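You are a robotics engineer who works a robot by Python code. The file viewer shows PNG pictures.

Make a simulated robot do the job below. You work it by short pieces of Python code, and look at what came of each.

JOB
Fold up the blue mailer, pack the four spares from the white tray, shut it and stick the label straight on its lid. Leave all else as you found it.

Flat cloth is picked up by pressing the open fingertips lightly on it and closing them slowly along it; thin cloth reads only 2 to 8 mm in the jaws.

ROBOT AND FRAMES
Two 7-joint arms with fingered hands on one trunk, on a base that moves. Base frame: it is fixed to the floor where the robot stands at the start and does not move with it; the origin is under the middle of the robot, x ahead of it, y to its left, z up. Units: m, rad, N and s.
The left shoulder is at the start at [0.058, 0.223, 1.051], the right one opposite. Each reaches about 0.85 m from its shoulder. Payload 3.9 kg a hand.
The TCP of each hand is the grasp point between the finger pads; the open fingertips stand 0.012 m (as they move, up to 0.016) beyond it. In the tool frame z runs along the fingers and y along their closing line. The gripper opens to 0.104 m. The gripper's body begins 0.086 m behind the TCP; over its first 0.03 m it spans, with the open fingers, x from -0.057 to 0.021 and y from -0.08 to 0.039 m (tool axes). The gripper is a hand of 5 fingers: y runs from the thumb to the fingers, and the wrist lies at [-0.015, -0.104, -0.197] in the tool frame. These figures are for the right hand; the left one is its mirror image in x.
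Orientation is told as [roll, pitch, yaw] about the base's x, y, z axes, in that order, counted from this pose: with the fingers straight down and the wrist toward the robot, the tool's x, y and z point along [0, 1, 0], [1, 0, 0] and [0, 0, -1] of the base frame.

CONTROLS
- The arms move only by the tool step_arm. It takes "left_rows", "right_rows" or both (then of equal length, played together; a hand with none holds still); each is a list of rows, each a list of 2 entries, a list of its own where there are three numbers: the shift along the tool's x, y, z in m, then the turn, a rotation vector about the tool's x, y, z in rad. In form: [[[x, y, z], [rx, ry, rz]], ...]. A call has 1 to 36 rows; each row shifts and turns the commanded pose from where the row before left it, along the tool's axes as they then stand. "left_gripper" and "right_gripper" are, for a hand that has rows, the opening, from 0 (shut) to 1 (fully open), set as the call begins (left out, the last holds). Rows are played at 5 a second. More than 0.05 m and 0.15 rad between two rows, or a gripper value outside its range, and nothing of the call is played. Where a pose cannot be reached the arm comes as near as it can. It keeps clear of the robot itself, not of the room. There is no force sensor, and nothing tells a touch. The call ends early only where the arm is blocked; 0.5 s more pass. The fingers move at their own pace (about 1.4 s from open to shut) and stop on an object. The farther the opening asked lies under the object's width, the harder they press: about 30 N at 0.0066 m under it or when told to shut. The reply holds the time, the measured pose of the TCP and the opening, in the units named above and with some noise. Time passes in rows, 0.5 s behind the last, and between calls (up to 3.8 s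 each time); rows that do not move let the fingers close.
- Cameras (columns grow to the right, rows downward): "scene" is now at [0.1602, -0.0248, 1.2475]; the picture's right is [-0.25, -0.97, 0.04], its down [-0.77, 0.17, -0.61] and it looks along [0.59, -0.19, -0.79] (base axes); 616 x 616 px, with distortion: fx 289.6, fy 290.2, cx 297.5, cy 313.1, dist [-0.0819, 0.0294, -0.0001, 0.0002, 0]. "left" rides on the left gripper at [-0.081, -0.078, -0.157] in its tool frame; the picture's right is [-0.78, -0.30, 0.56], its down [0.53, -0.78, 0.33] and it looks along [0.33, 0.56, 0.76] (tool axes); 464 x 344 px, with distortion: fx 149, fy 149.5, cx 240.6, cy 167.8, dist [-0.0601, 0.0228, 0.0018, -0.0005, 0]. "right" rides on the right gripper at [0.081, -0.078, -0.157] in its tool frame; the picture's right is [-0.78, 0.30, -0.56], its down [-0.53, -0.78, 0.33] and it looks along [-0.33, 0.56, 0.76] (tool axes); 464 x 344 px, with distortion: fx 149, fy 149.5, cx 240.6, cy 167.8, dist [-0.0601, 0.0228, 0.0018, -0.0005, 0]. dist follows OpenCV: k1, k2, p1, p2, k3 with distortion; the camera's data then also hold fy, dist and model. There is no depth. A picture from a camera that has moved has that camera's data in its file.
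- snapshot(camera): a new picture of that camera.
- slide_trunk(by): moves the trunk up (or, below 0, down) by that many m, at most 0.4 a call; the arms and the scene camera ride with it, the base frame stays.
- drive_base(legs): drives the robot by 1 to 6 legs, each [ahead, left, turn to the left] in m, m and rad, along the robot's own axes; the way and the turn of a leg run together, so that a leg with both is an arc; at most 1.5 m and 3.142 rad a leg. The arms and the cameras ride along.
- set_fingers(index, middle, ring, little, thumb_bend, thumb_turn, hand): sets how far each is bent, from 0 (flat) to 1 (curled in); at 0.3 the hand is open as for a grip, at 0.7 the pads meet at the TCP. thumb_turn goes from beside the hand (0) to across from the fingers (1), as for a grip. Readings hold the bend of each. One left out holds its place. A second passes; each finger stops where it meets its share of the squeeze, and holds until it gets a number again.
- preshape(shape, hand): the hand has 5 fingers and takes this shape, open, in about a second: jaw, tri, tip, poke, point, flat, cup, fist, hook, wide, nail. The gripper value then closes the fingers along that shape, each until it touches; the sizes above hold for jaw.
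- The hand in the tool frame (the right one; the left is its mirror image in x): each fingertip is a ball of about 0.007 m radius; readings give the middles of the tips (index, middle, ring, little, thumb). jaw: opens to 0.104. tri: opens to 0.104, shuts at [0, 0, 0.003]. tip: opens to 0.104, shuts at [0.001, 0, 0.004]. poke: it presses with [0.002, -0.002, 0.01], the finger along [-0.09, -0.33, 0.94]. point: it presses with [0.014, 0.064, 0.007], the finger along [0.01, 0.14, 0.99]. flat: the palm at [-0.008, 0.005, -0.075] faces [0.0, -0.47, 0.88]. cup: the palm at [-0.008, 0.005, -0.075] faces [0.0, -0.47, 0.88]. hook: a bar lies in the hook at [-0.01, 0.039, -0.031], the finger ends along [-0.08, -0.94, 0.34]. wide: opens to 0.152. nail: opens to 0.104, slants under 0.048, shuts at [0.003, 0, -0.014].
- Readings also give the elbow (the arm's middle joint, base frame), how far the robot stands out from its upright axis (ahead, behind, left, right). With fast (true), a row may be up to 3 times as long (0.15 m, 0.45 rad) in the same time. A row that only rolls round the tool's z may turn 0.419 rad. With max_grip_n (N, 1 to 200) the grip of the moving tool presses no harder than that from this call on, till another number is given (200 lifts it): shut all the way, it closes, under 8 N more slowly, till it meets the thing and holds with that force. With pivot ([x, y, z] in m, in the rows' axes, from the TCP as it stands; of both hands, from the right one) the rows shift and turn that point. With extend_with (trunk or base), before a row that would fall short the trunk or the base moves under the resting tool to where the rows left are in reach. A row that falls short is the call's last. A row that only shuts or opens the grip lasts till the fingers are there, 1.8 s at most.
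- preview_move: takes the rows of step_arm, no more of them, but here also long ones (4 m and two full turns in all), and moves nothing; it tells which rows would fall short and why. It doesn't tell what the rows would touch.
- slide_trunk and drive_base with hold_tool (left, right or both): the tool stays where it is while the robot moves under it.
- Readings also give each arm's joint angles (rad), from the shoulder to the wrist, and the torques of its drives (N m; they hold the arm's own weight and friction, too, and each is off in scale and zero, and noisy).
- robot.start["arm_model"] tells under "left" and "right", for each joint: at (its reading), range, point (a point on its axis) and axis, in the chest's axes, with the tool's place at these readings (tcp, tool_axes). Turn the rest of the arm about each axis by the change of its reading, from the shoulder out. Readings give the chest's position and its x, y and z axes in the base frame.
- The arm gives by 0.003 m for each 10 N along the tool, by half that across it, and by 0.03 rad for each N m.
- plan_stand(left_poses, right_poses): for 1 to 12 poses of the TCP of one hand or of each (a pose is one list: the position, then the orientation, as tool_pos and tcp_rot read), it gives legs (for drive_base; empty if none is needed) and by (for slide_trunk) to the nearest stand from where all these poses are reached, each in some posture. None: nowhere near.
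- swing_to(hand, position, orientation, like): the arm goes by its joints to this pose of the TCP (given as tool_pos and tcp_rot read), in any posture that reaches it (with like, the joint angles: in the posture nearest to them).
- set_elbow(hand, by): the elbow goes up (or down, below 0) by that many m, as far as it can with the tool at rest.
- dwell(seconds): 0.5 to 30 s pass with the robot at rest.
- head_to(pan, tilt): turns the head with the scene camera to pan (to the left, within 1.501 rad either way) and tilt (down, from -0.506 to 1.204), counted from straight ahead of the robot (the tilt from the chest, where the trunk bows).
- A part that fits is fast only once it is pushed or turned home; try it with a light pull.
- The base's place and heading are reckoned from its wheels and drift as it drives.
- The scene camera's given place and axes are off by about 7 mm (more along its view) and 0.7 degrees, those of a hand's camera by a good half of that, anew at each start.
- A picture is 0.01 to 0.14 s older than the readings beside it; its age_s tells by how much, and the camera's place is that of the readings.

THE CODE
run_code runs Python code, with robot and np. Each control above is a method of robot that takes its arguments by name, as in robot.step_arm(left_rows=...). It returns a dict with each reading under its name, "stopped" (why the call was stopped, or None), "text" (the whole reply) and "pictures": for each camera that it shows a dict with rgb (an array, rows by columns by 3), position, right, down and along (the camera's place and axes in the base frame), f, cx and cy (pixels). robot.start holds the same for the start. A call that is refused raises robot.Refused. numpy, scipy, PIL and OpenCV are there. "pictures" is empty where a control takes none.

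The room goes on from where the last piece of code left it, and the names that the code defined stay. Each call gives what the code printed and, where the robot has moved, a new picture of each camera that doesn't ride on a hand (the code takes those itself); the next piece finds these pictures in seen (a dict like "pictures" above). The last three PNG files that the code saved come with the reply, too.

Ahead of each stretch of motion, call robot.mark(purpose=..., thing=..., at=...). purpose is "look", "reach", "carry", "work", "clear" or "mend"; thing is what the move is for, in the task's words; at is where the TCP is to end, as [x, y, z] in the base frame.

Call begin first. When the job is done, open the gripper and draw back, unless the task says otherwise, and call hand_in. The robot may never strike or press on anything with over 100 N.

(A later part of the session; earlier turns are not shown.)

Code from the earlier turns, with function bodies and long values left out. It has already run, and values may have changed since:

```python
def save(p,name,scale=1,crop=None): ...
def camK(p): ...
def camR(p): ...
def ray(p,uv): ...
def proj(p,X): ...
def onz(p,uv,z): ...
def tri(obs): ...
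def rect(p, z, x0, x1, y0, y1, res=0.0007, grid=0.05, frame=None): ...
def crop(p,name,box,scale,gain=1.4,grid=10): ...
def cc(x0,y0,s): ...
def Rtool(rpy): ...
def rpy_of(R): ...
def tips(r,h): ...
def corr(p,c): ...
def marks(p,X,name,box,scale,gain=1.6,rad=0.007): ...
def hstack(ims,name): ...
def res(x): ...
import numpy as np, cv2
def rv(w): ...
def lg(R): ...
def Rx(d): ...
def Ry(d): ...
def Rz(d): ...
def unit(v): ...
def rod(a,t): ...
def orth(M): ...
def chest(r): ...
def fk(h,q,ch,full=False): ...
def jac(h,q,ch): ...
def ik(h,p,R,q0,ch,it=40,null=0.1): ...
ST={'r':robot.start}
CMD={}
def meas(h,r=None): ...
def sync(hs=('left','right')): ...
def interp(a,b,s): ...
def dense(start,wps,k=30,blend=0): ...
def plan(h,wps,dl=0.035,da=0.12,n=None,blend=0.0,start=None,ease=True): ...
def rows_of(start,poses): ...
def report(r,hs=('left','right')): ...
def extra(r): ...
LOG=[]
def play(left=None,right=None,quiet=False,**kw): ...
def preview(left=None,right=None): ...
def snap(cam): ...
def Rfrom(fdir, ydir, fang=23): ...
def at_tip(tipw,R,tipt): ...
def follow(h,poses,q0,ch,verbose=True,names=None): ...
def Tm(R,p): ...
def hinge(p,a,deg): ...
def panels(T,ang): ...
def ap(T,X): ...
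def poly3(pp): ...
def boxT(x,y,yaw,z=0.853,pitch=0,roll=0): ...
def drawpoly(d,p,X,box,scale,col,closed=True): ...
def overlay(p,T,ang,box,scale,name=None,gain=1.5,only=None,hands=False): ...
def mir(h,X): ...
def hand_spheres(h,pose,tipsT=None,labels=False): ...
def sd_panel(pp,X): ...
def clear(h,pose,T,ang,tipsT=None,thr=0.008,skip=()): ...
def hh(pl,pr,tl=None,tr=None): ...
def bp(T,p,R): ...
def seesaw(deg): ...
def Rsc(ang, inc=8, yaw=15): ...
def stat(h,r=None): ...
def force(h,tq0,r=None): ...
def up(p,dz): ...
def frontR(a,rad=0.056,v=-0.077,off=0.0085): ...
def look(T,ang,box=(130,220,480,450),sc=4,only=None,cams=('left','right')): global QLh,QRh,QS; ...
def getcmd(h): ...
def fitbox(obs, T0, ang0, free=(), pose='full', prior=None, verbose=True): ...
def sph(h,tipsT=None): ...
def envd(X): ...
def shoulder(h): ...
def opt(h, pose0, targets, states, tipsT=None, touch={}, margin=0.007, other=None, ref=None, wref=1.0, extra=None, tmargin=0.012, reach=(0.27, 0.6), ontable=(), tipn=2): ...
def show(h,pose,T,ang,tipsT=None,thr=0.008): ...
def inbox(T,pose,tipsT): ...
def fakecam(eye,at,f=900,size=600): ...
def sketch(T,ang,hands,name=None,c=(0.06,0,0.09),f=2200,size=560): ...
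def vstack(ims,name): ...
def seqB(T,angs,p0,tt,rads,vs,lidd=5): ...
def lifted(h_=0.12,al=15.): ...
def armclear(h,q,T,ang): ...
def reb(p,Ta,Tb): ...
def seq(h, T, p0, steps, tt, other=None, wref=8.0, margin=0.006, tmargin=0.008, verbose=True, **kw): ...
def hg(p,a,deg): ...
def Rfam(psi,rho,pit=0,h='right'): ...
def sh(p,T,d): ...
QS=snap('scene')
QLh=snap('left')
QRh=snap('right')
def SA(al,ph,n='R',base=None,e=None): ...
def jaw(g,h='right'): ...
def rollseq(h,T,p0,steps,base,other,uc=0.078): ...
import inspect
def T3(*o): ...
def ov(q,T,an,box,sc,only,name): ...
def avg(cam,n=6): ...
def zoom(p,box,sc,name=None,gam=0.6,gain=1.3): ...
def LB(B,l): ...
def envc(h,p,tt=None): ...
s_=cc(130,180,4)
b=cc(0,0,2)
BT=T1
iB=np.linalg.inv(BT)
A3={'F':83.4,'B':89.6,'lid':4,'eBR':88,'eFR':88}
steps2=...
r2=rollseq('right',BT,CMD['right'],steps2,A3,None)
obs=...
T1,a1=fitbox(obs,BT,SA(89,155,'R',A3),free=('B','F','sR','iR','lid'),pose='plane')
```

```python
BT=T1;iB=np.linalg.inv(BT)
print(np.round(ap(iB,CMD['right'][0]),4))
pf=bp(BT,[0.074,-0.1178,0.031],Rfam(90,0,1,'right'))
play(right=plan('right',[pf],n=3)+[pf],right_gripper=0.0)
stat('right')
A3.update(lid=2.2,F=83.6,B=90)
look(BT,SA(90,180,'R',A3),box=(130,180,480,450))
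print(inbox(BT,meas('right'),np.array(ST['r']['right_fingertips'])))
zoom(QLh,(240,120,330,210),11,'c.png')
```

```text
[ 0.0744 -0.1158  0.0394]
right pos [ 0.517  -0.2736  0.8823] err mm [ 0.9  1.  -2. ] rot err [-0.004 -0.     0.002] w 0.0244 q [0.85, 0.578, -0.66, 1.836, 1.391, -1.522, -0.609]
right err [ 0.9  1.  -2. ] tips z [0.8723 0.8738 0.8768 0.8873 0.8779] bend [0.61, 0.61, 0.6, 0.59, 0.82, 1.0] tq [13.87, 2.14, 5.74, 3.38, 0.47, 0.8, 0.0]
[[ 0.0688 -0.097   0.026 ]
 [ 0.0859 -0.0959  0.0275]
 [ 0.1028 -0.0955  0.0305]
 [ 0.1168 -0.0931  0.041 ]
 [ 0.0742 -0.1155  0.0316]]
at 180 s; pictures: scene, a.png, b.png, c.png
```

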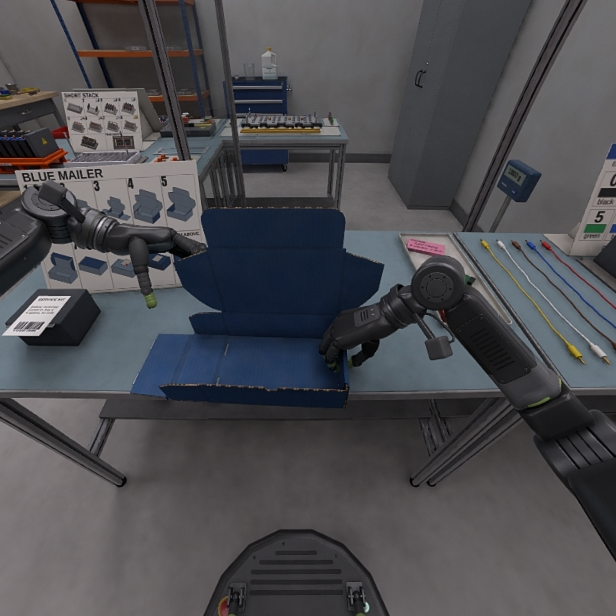

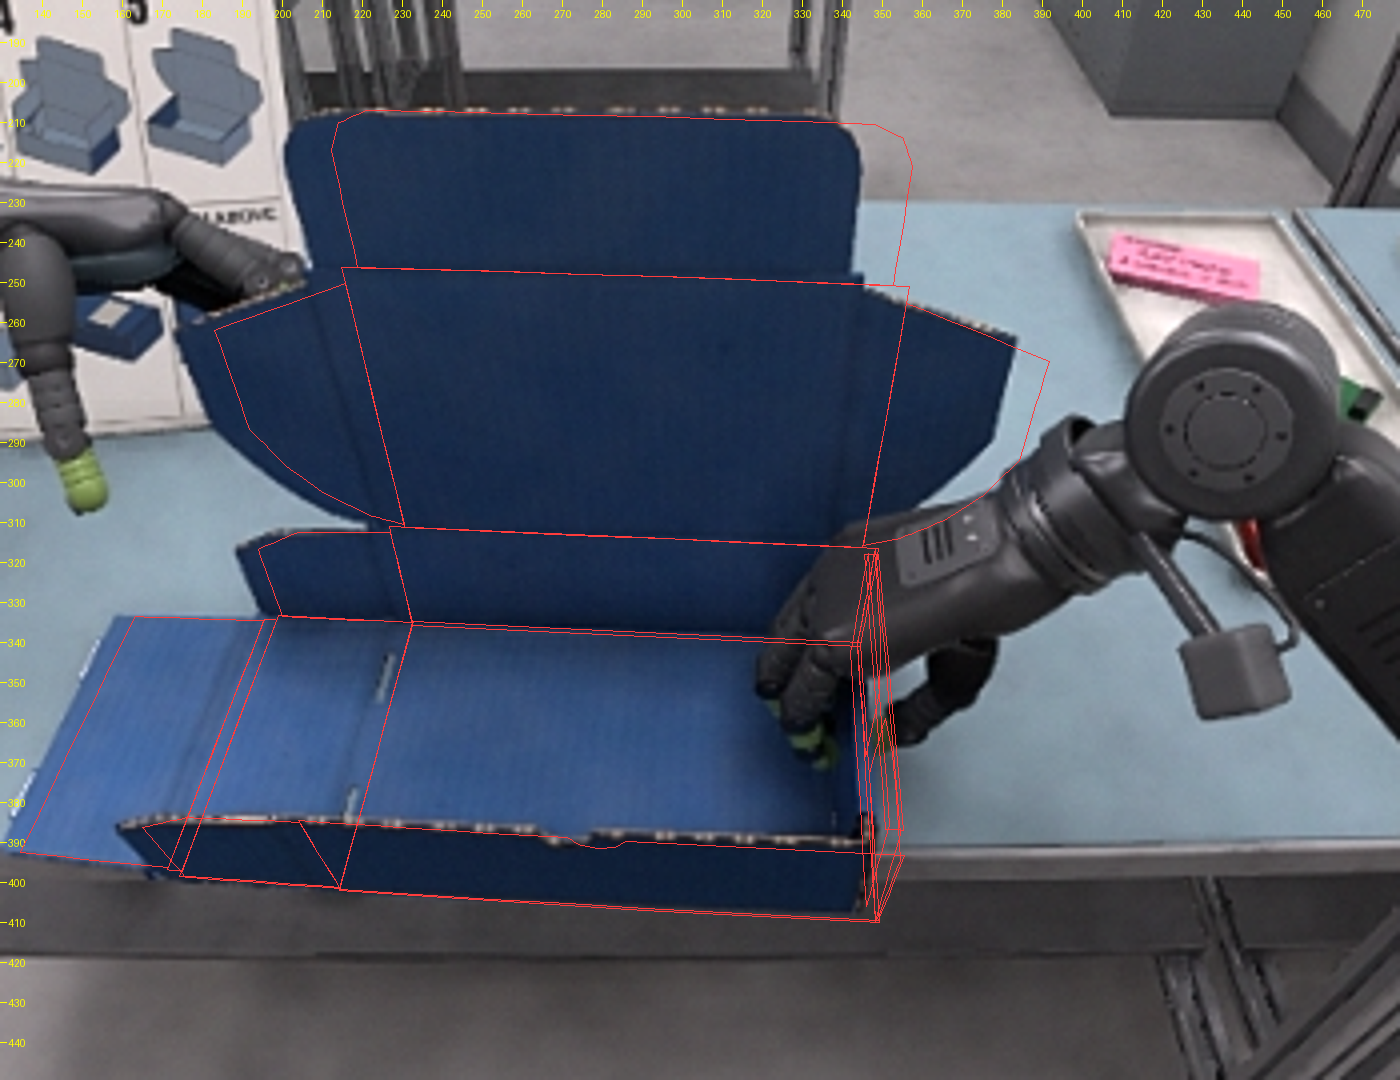

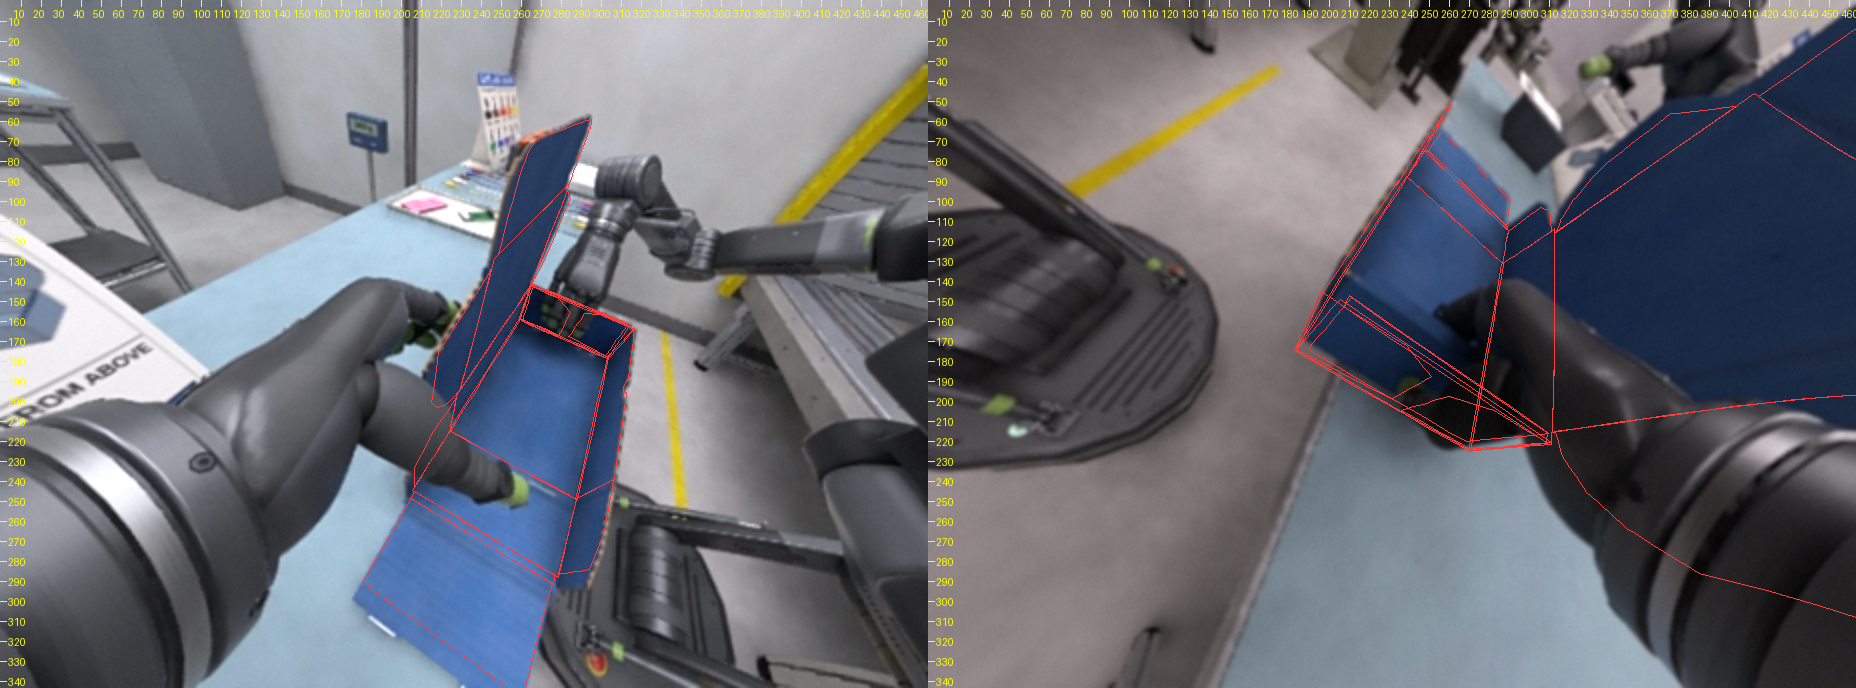

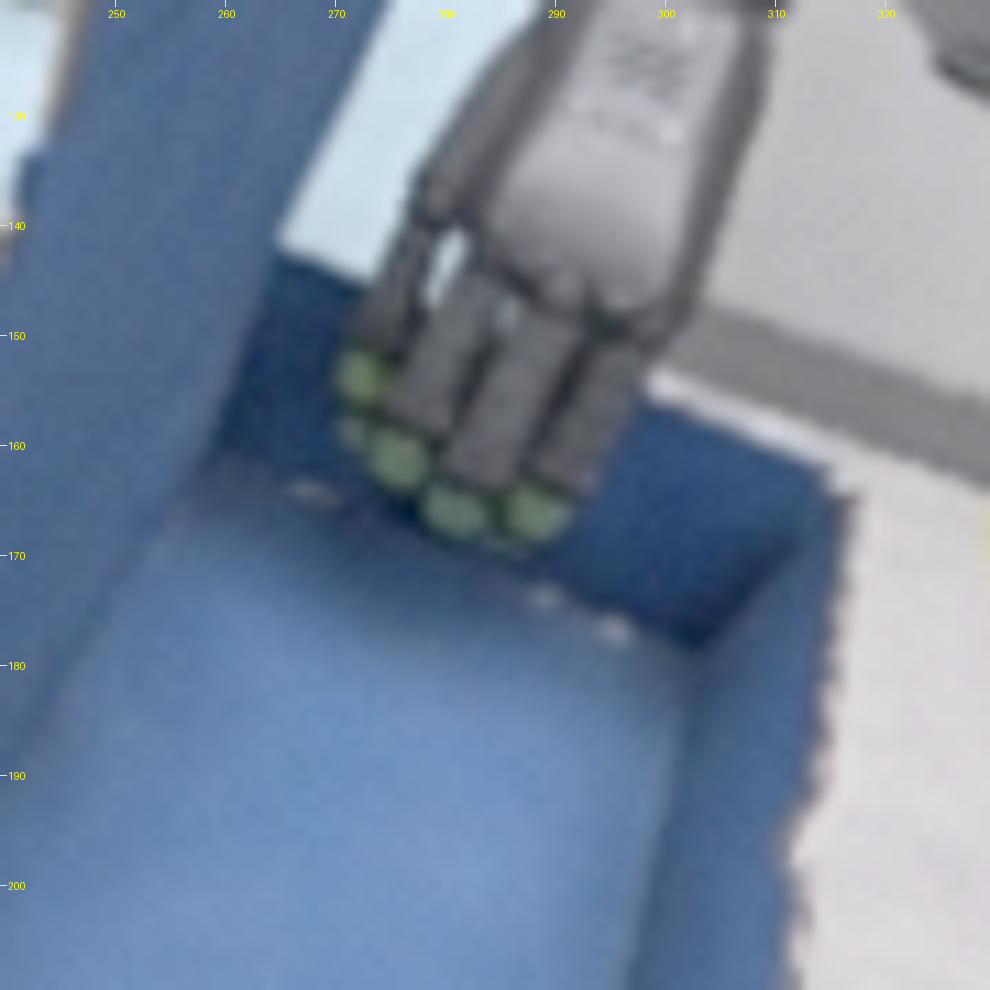

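```python
obs=[(QS,'iL',(0.153,0.2775),s_(115,616)),(QS,'dR',(0.356,-0.1765),s_(1018,340)),(QS,'eBL',(0.215,0.1945),s_(235,550)),(QS,'dL',(0.356,0.1765),s_(176,327)),
(QS,'F',(-0.0735,-0.1215),s_(868,842)),(QS,'lid',(0.39,-0.1135),s_(864,274)),(QLh,'iL',(0.153,0.2775),b(353,598)),(QS,'eFL',(-0.055,0.1945),s_(116,827)),(QS,'B',(0.236,0.1215),s_(366,527)),(QS,'F',(0,-0.1215),s_(855,912)),(QS,'F',(-0.0645,0.0),s_(555,843)),(QLh,'F',(-0.0735,-0.1215),cc(240,120,11)(855,497)),(QLh,'B',(0.236,-0.1215),cc(240,120,11)(275,242))]
T1,a1=fitbox(obs,BT,SA(90,180,'R',A3),free=('B','F','lid','sL'),pose='full')
overlay(QS,T1,a1,(280,280,400,420),9,'a.png',gain=2.2);print(a1)
zoom(QS,(300,340,370,420),14,'c.png')
hstack([overlay(QLh,T1,a1,(240,120,330,210),9,gain=2),overlay(QRh,T1,a1,(170,110,290,230),7,gain=2)],'b.png')
print(inbox(T1,meas('right'),np.array(ST['r']['right_fingertips'])))
print(ST['r']['right_fingertips'])
```

```text
pos [ 0.4326 -0.1506  0.856 ] rpy [-1.7 -0.4  4. ] {'B': np.float64(89.2), 'F': np.float64(84.9), 'lid': np.float64(2.8), 'sL': np.float64(1.4)} res [ 0.3 -0.1 -1.6  0.6  0.1 -0.1  0.4  1.2  0.6  0.5  0.2 -1.  -0.5  0.4 -0.1 -0.1 -0.9 -0.7 -0.5  0.5  2.3 -0.5  0.2 -0.3  0.5 -0.3]
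{'F': np.float64(84.8864313964377), 'B': np.float64(89.19999653003607), 'lid': np.float64(2.8306853929139515), 'eBR': 90, 'eFR': 90, 'sR': 90, 'bR': 90.0, 'iR': 90.0, 'sL': np.float64(1.411768524240828)}
[[ 0.0695 -0.1095  0.0195]
 [ 0.0866 -0.1084  0.0209]
 [ 0.1035 -0.108   0.0238]
 [ 0.1176 -0.1059  0.0343]
 [ 0.075  -0.1281  0.0246]]
[[0.0061, 0.0198, 0.0033], [-0.011, 0.0209, 0.0018], [-0.0279, 0.0213, -0.0012], [-0.0419, 0.0238, -0.0117], [0.0008, 0.0014, -0.0026]]
at 180 s; pictures: a.png, c.png, b.png
```

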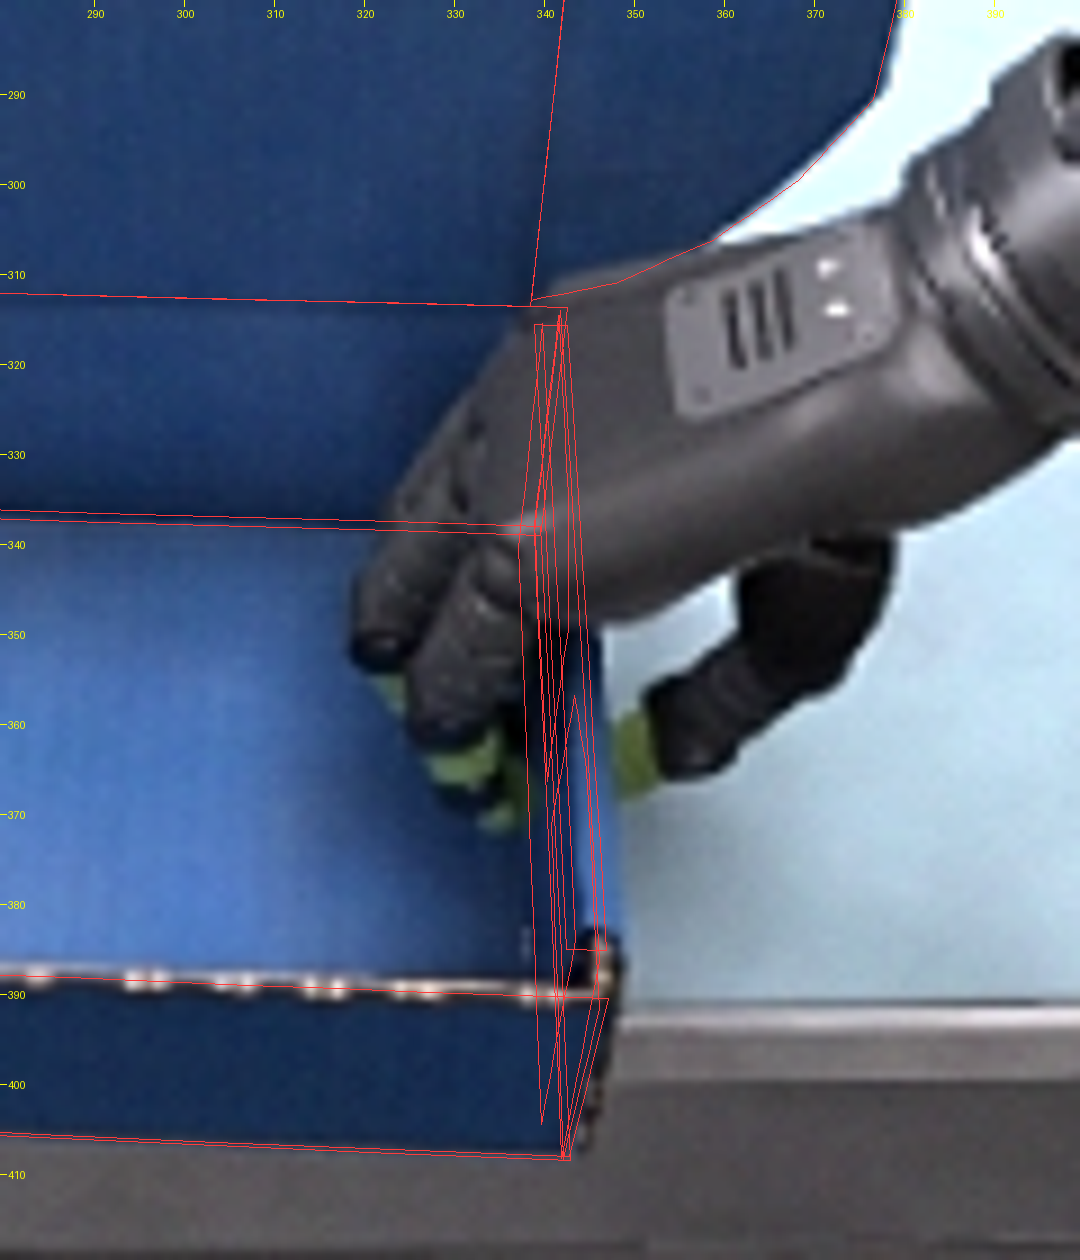

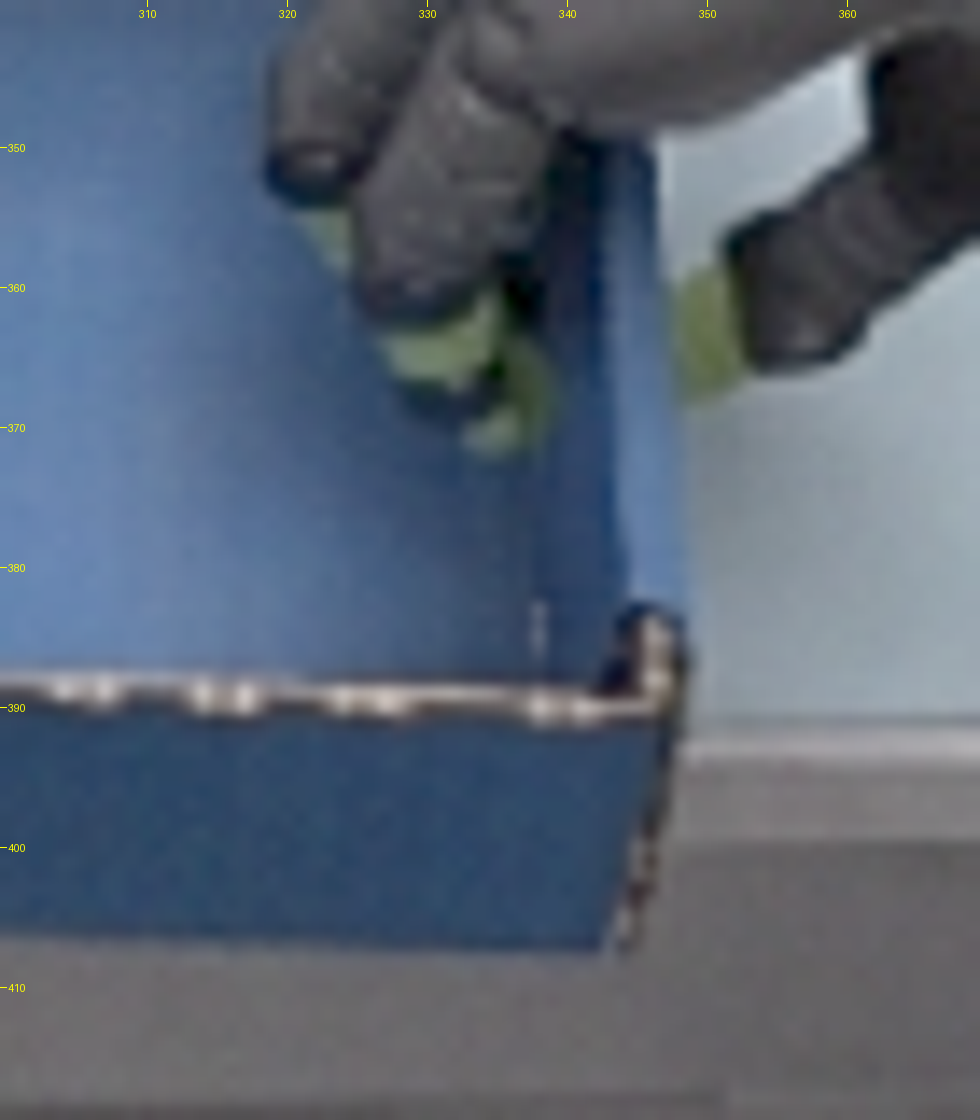

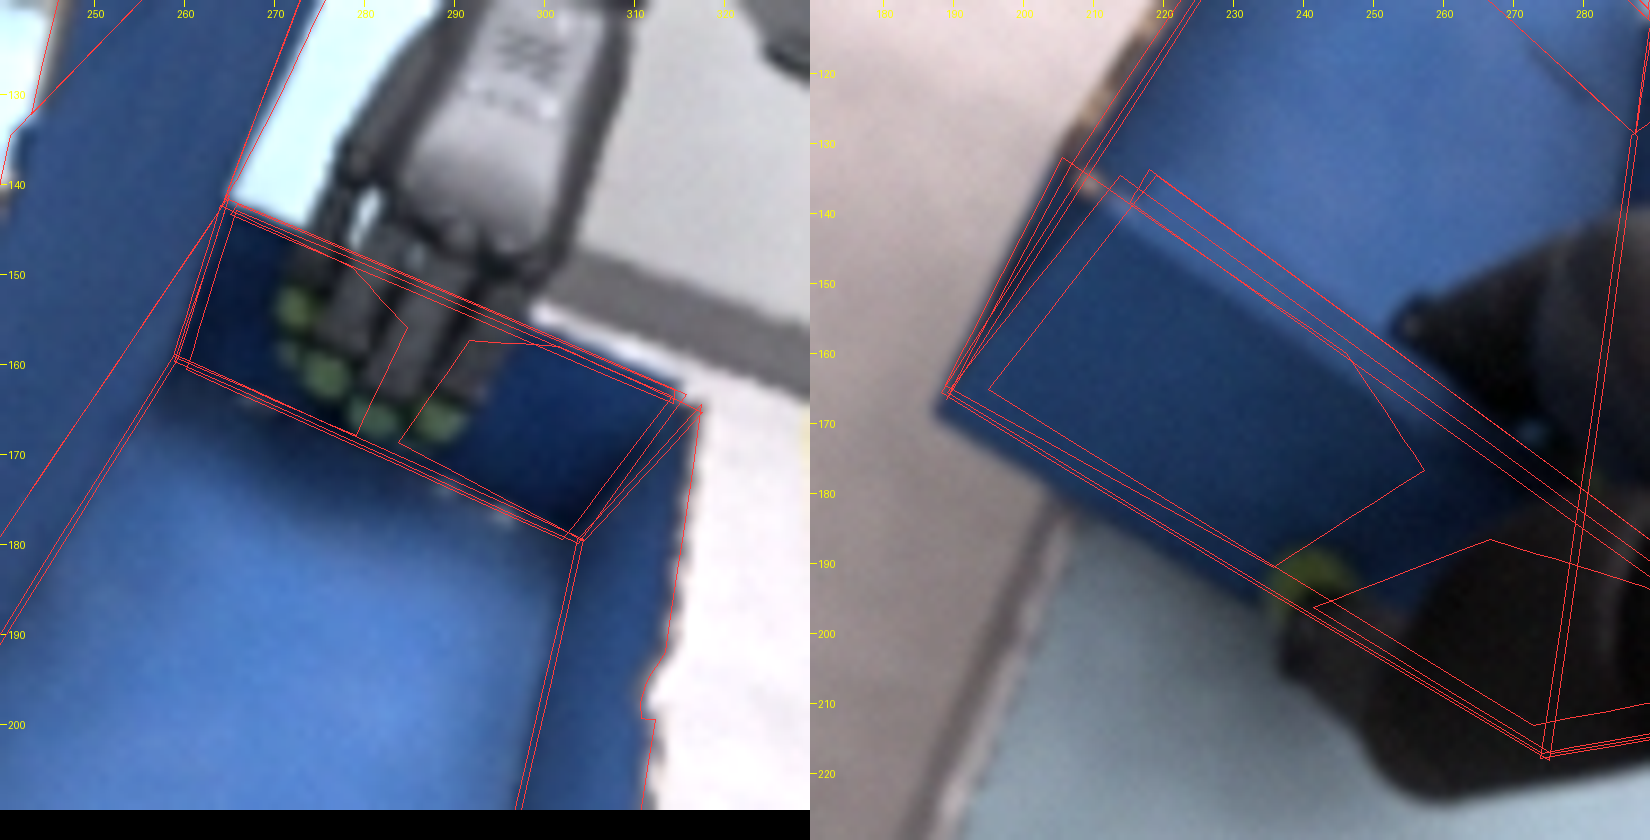

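```python
play(right=plan('right',[up(CMD['right'],-0.011)],n=3))
stat('right')
play(right=plan('right',[up(CMD['right'],0.006)],n=2),right_gripper=0.6)
stat('right')
T2=boxT(T1[0,3],T1[1,3],4.0) if False else None
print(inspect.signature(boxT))
QS=snap('scene');QLh=snap('left');QRh=snap('right')
zoom(QS,(290,300,390,420),10,'a.png')
hstack([zoom(QLh,(240,120,330,210),9),zoom(QRh,(170,110,290,230),7)],'b.png')
```

```text
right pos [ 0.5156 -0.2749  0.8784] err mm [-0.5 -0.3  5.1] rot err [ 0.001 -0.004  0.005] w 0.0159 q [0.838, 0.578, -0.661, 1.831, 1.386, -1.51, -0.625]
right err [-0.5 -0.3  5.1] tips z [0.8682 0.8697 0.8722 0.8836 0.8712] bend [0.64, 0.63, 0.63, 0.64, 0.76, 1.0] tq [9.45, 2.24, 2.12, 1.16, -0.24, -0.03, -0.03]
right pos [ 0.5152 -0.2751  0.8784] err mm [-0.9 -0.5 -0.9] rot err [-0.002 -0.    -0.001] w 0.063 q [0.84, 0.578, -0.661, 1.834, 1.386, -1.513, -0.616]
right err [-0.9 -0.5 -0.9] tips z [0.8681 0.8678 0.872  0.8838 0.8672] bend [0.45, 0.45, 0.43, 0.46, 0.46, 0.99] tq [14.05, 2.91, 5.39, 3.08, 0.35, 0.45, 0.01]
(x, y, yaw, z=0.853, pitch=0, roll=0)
at 185 s; pictures: scene, a.png, b.png
```

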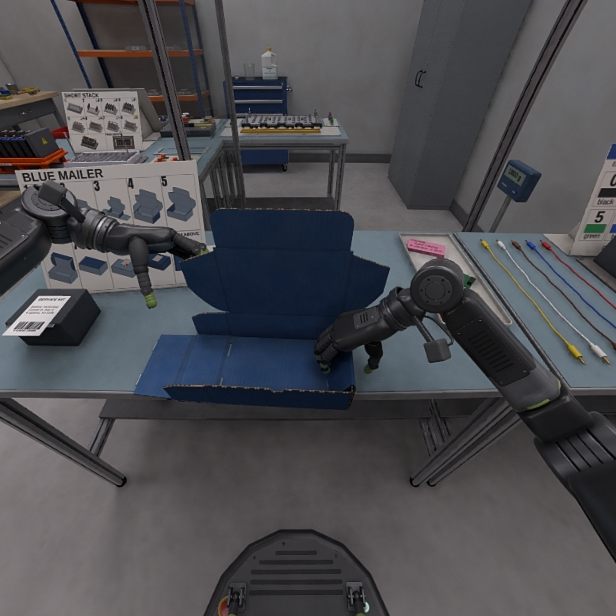

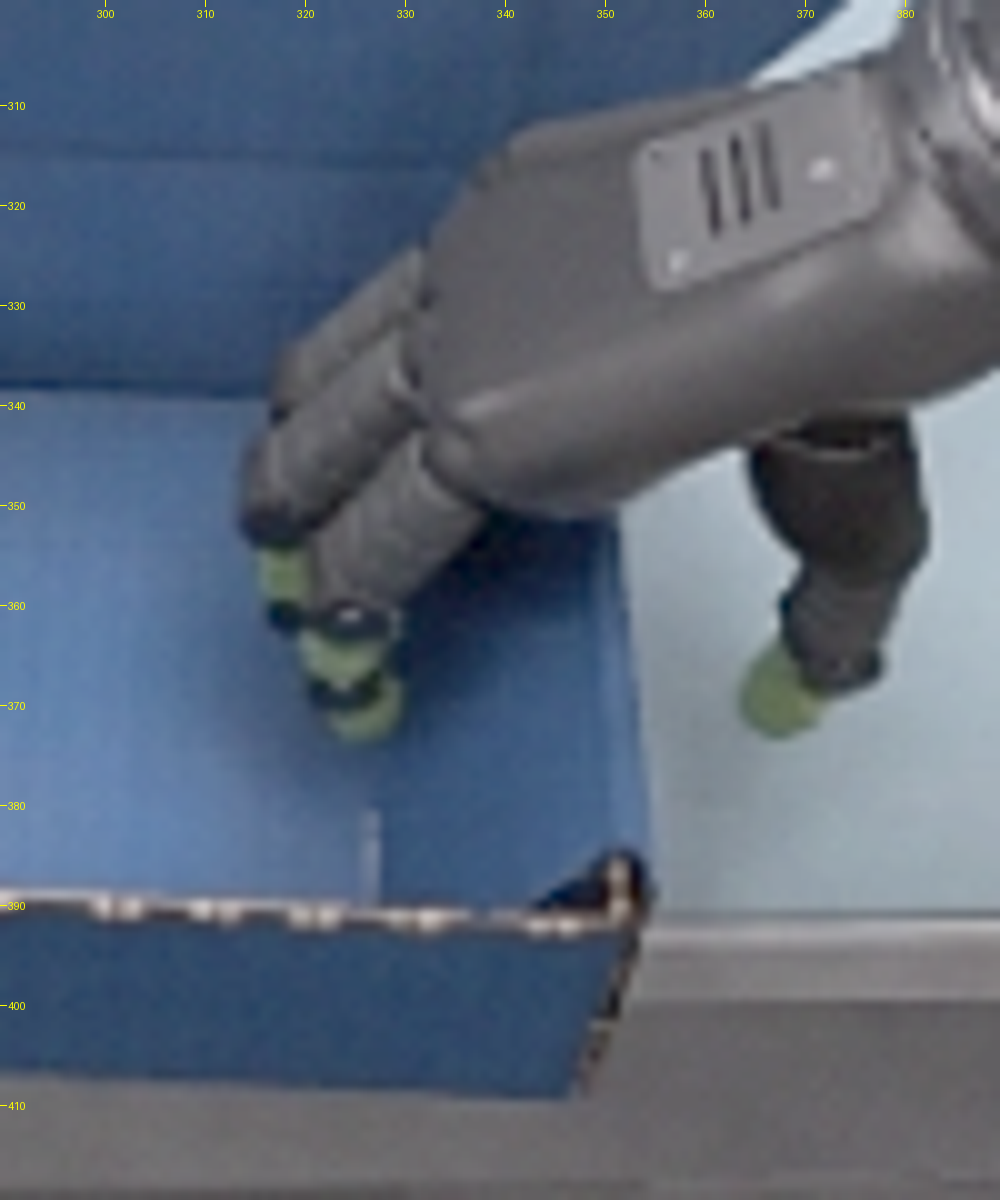

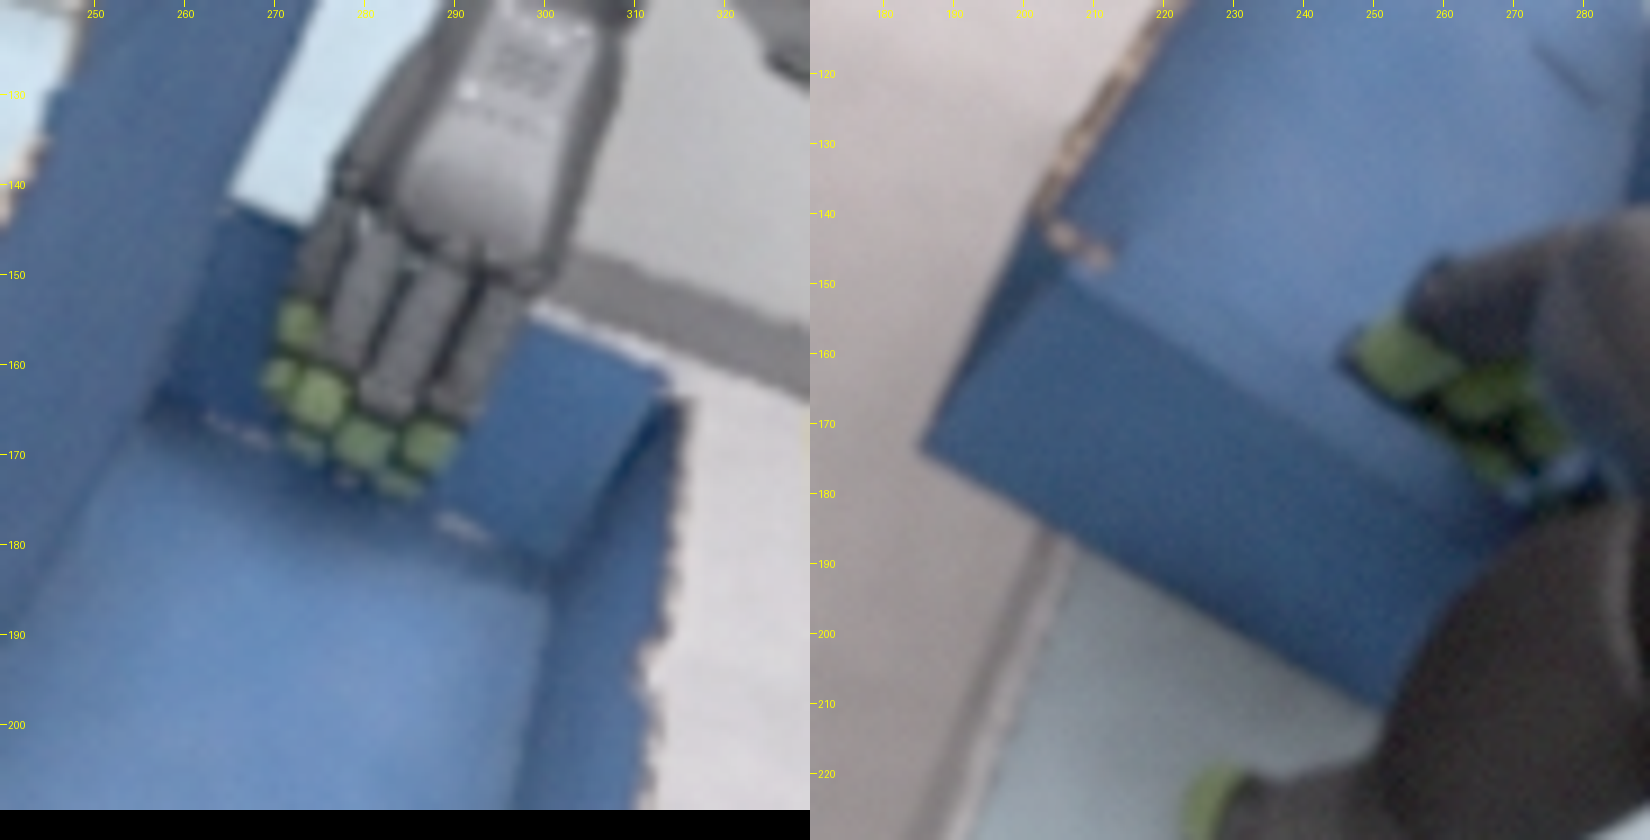

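```python
robot.mark(purpose='mend',thing='right inner wall of the blue mailer, whose tabs did not seat',at=[float(x) for x in CMD['right'][0]])
pq=sh(up(CMD['right'],0.003),BT,[0.006,-0.003,0])
play(right=plan('right',[pq],n=2)+[pq]*3,right_gripper=0.0,max_grip_n=10)
stat('right');print(ST['r']['right_fingertips'])
look(BT,SA(90,180,'R',A3),box=(130,180,480,450))
zoom(QS,(300,340,370,420),14,'c.png')
```

```text
right pos [ 0.522  -0.2775  0.8828] err mm [-0.3 -0.3  0.5] rot err [-0.002 -0.     0.001] w 0.0488 q [0.855, 0.578, -0.658, 1.812, 1.396, -1.522, -0.632]
right err [-0.3 -0.3  0.5] tips z [0.8727 0.8726 0.8754 0.8881 0.8728] bend [0.46, 0.46, 0.49, 0.56, 0.52, 1.0] tq [13.94, 2.35, 5.18, 2.91, 0.28, 0.37, -0.01]
[[0.0063, 0.0386, 0.0037], [-0.0108, 0.0376, 0.0038], [-0.0276, 0.035, 0.0009], [-0.0423, 0.027, -0.0119], [0.0002, -0.0244, 0.0026]]
at 186 s; pictures: scene, a.png, b.png, c.png
```

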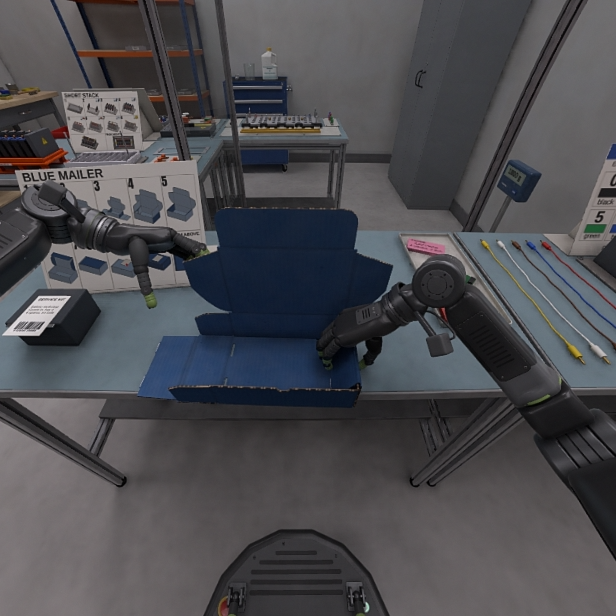

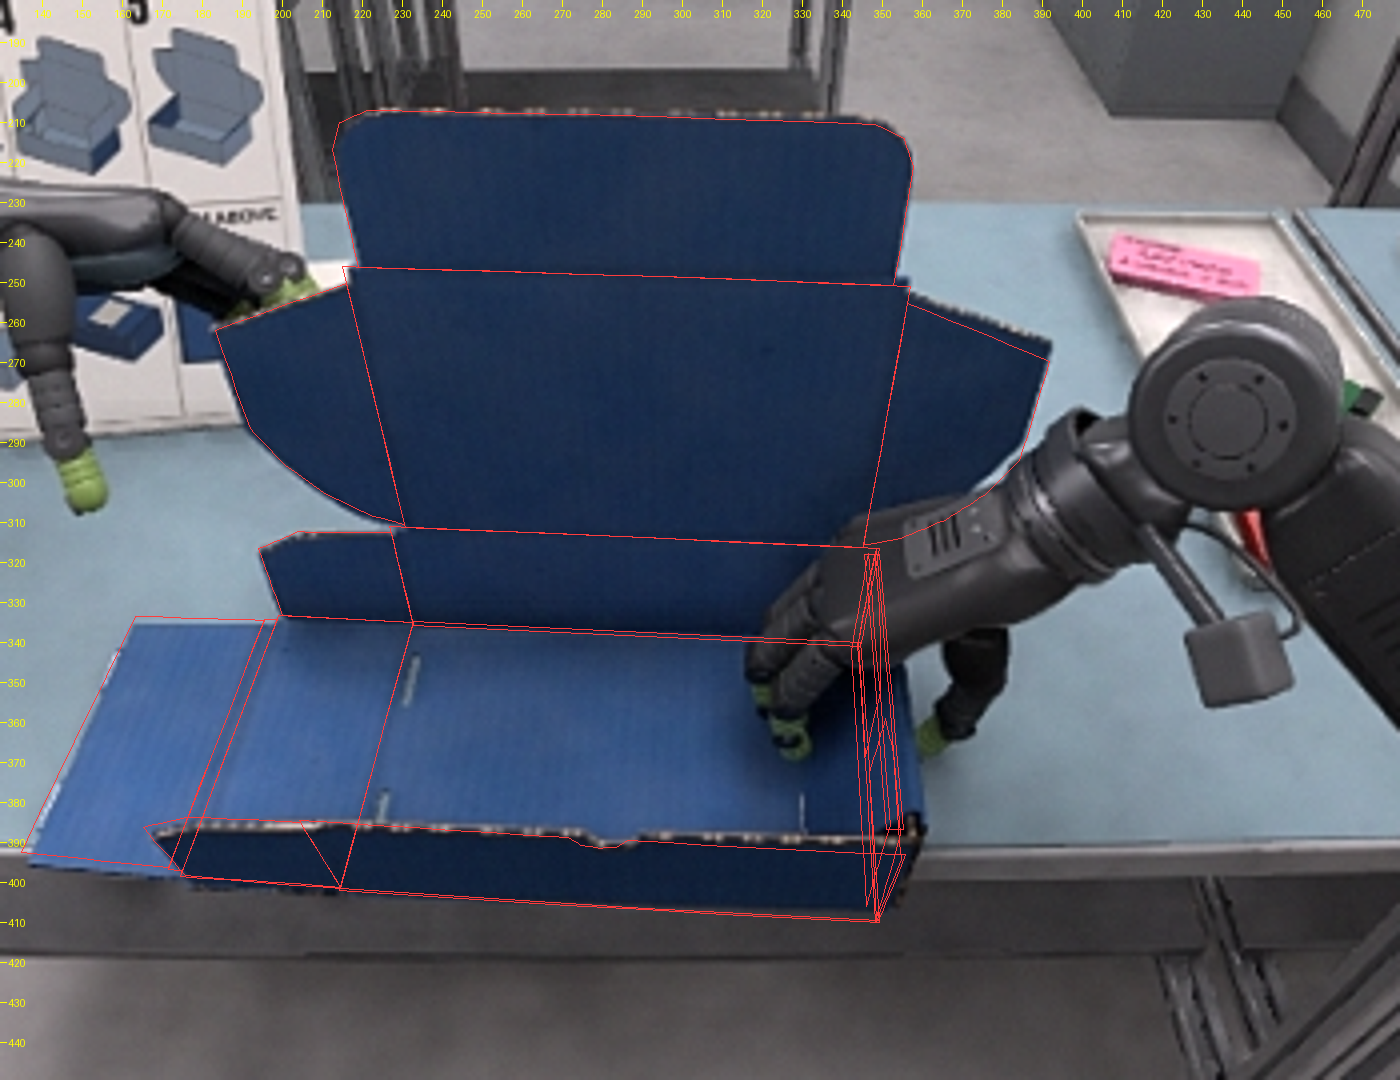

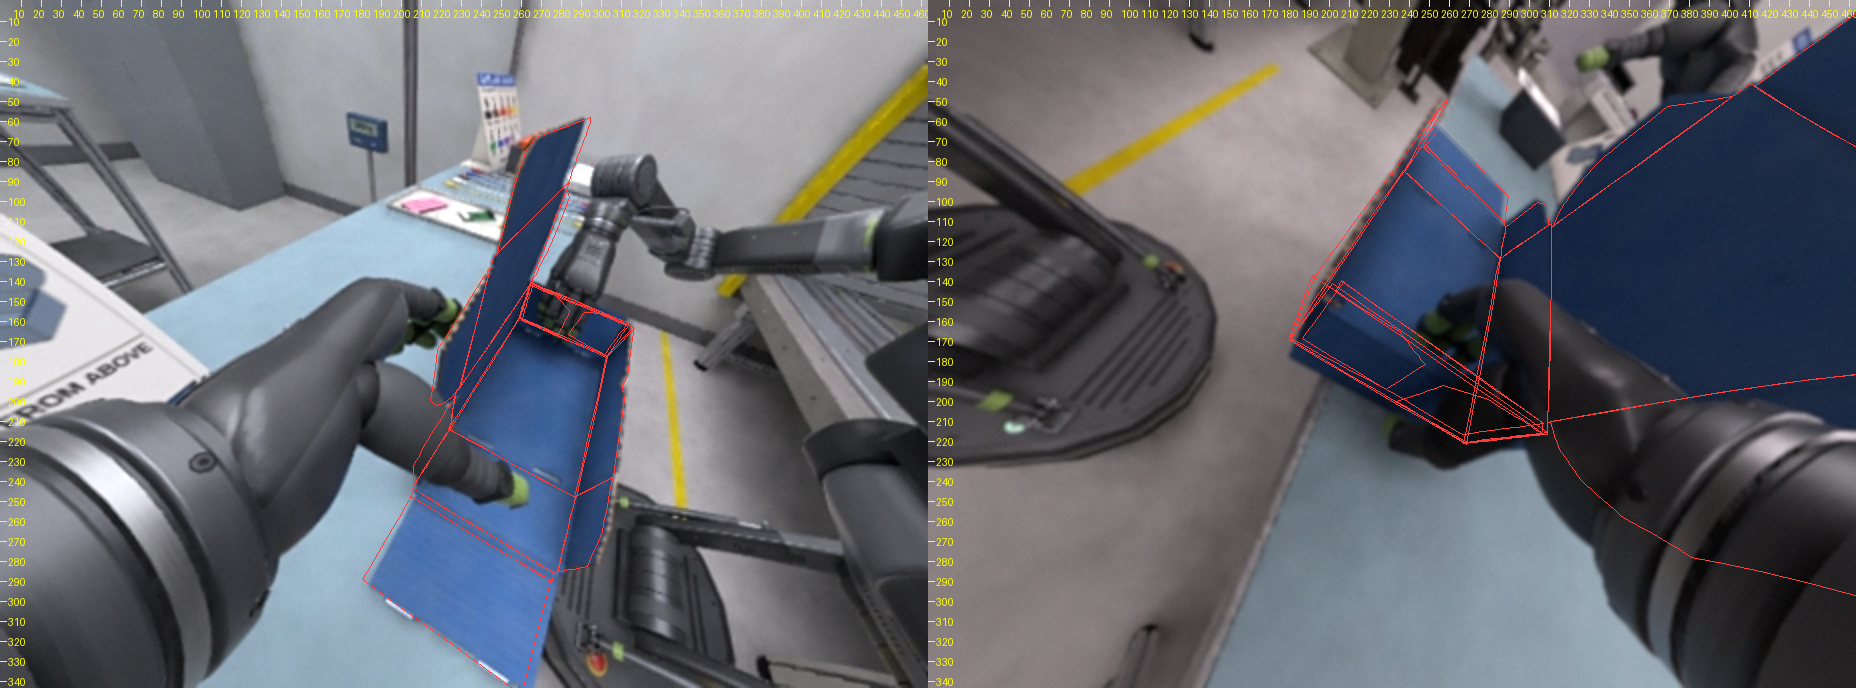

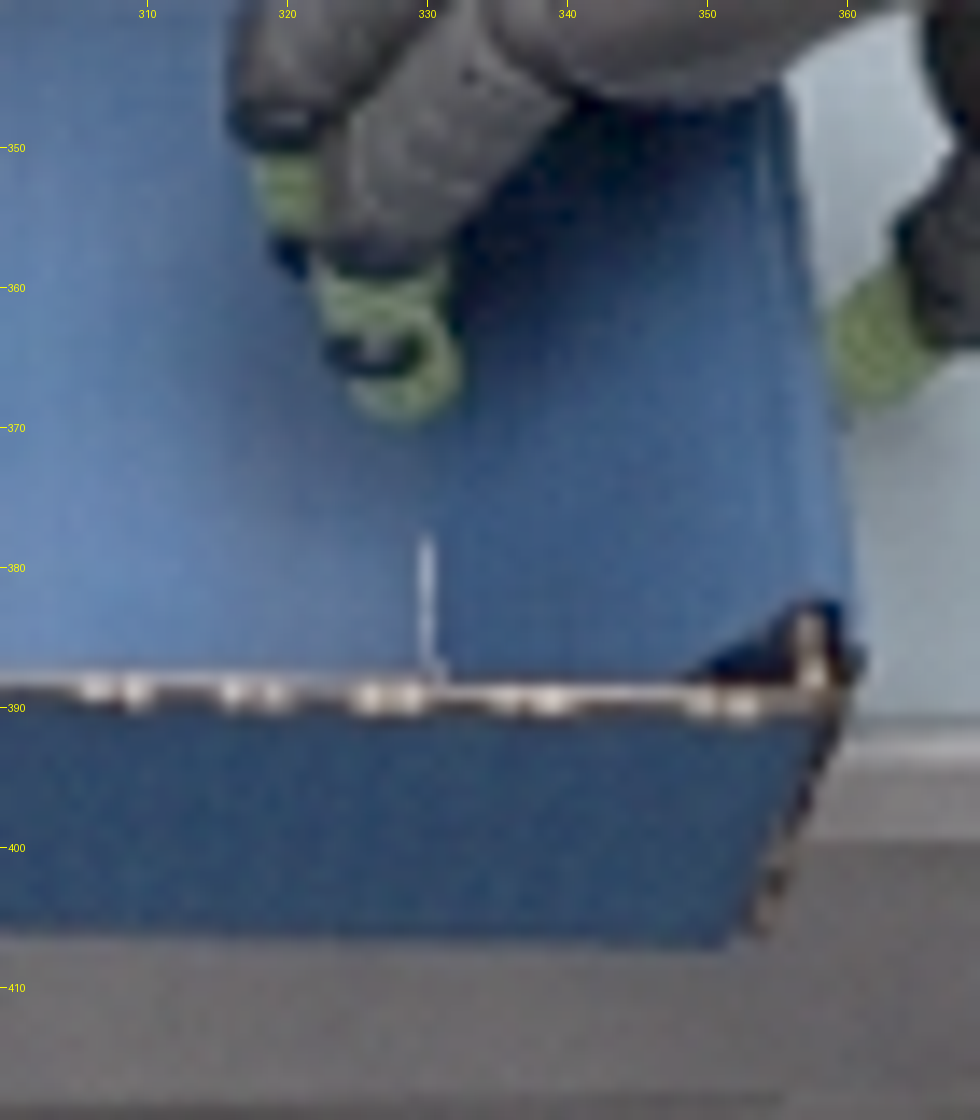

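```python
print(len(LOG),type(LOG[0]))
for e in LOG:
    r=e if isinstance(e,dict) else [x for x in e if isinstance(x,dict)][0]
    for h in ('left','right'):
        if h+'_width' in r and r[h+'_width']<0.03: print(r.get('time'),h,r[h+'_width'],r[h+'_fingertips'][0],r[h+'_fingertips'][1],r[h+'_fingertips'][4])
obs=[(QS,'iL',(0.153,0.2775),s_(136,624)),(QS,'iL',(0.007,0.2775),s_(27,866)),(QS,'dR',(0.356,-0.1765),s_(1053,343)),(QS,'eBL',(0.215,0.1945),s_(260,551)),(QS,'dL',(0.356,0.1765),s_(214,330)),
(QS,'F',(-0.0735,-0.1215),s_(914,842)),(QS,'lid',(0.39,-0.1135),s_(909,277)),(QLh,'iL',(0.153,0.2775),b(369,577)),(QS,'eFL',(-0.055,0.1945),s_(150,835)),(QS,'F',(0,-0.1215),s_(888,910)),(QS,'F',(-0.0645,0.0),s_(600,847)),(QS,'iR',(0.05,-0.279),s_(801,793))]
T1,a1=fitbox(obs,BT,SA(89,150,'R',A3),free=('B','F','lid','sL','iR'),pose='full')
overlay(QS,T1,a1,(130,180,480,450),4,'a.png');print(a1)
print(inbox(T1,meas('right'),np.array(ST['r']['right_fingertips'])))
```

```text
48 <class 'tuple'>
pos [ 0.4345 -0.1672  0.8568] rpy [-0.9 -0.1  5.1] {'B': np.float64(88.7), 'F': np.float64(83.2), 'lid': np.float64(4.4), 'sL': np.float64(-0.6), 'iR': np.float64(77.9)} res [ 0.5  0.   0.4 -0.9 -0.6  0.4  0.  -0.3 -0.7  0.4  0.6  0.7  0.1 -1.  -0.4  1.4 -0.2 -0.3  0.7  0.1  2.1 -0.6 -0.3  1.9]
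{'F': np.float64(83.17108088696257), 'B': np.float64(88.65912616400286), 'lid': np.float64(4.374732960855946), 'eBR': 89, 'eFR': 89, 'sR': 89, 'bR': 75.0, 'iR': np.float64(77.85826281920404), 'sL': np.float64(-0.5660223065990215)}
[[ 0.0717 -0.0793  0.0215]
 [ 0.0887 -0.0805  0.0214]
 [ 0.1055 -0.0834  0.0241]
 [ 0.1201 -0.092   0.0366]
 [ 0.0768 -0.1423  0.0207]]
at 186 s; pictures: a.png
```

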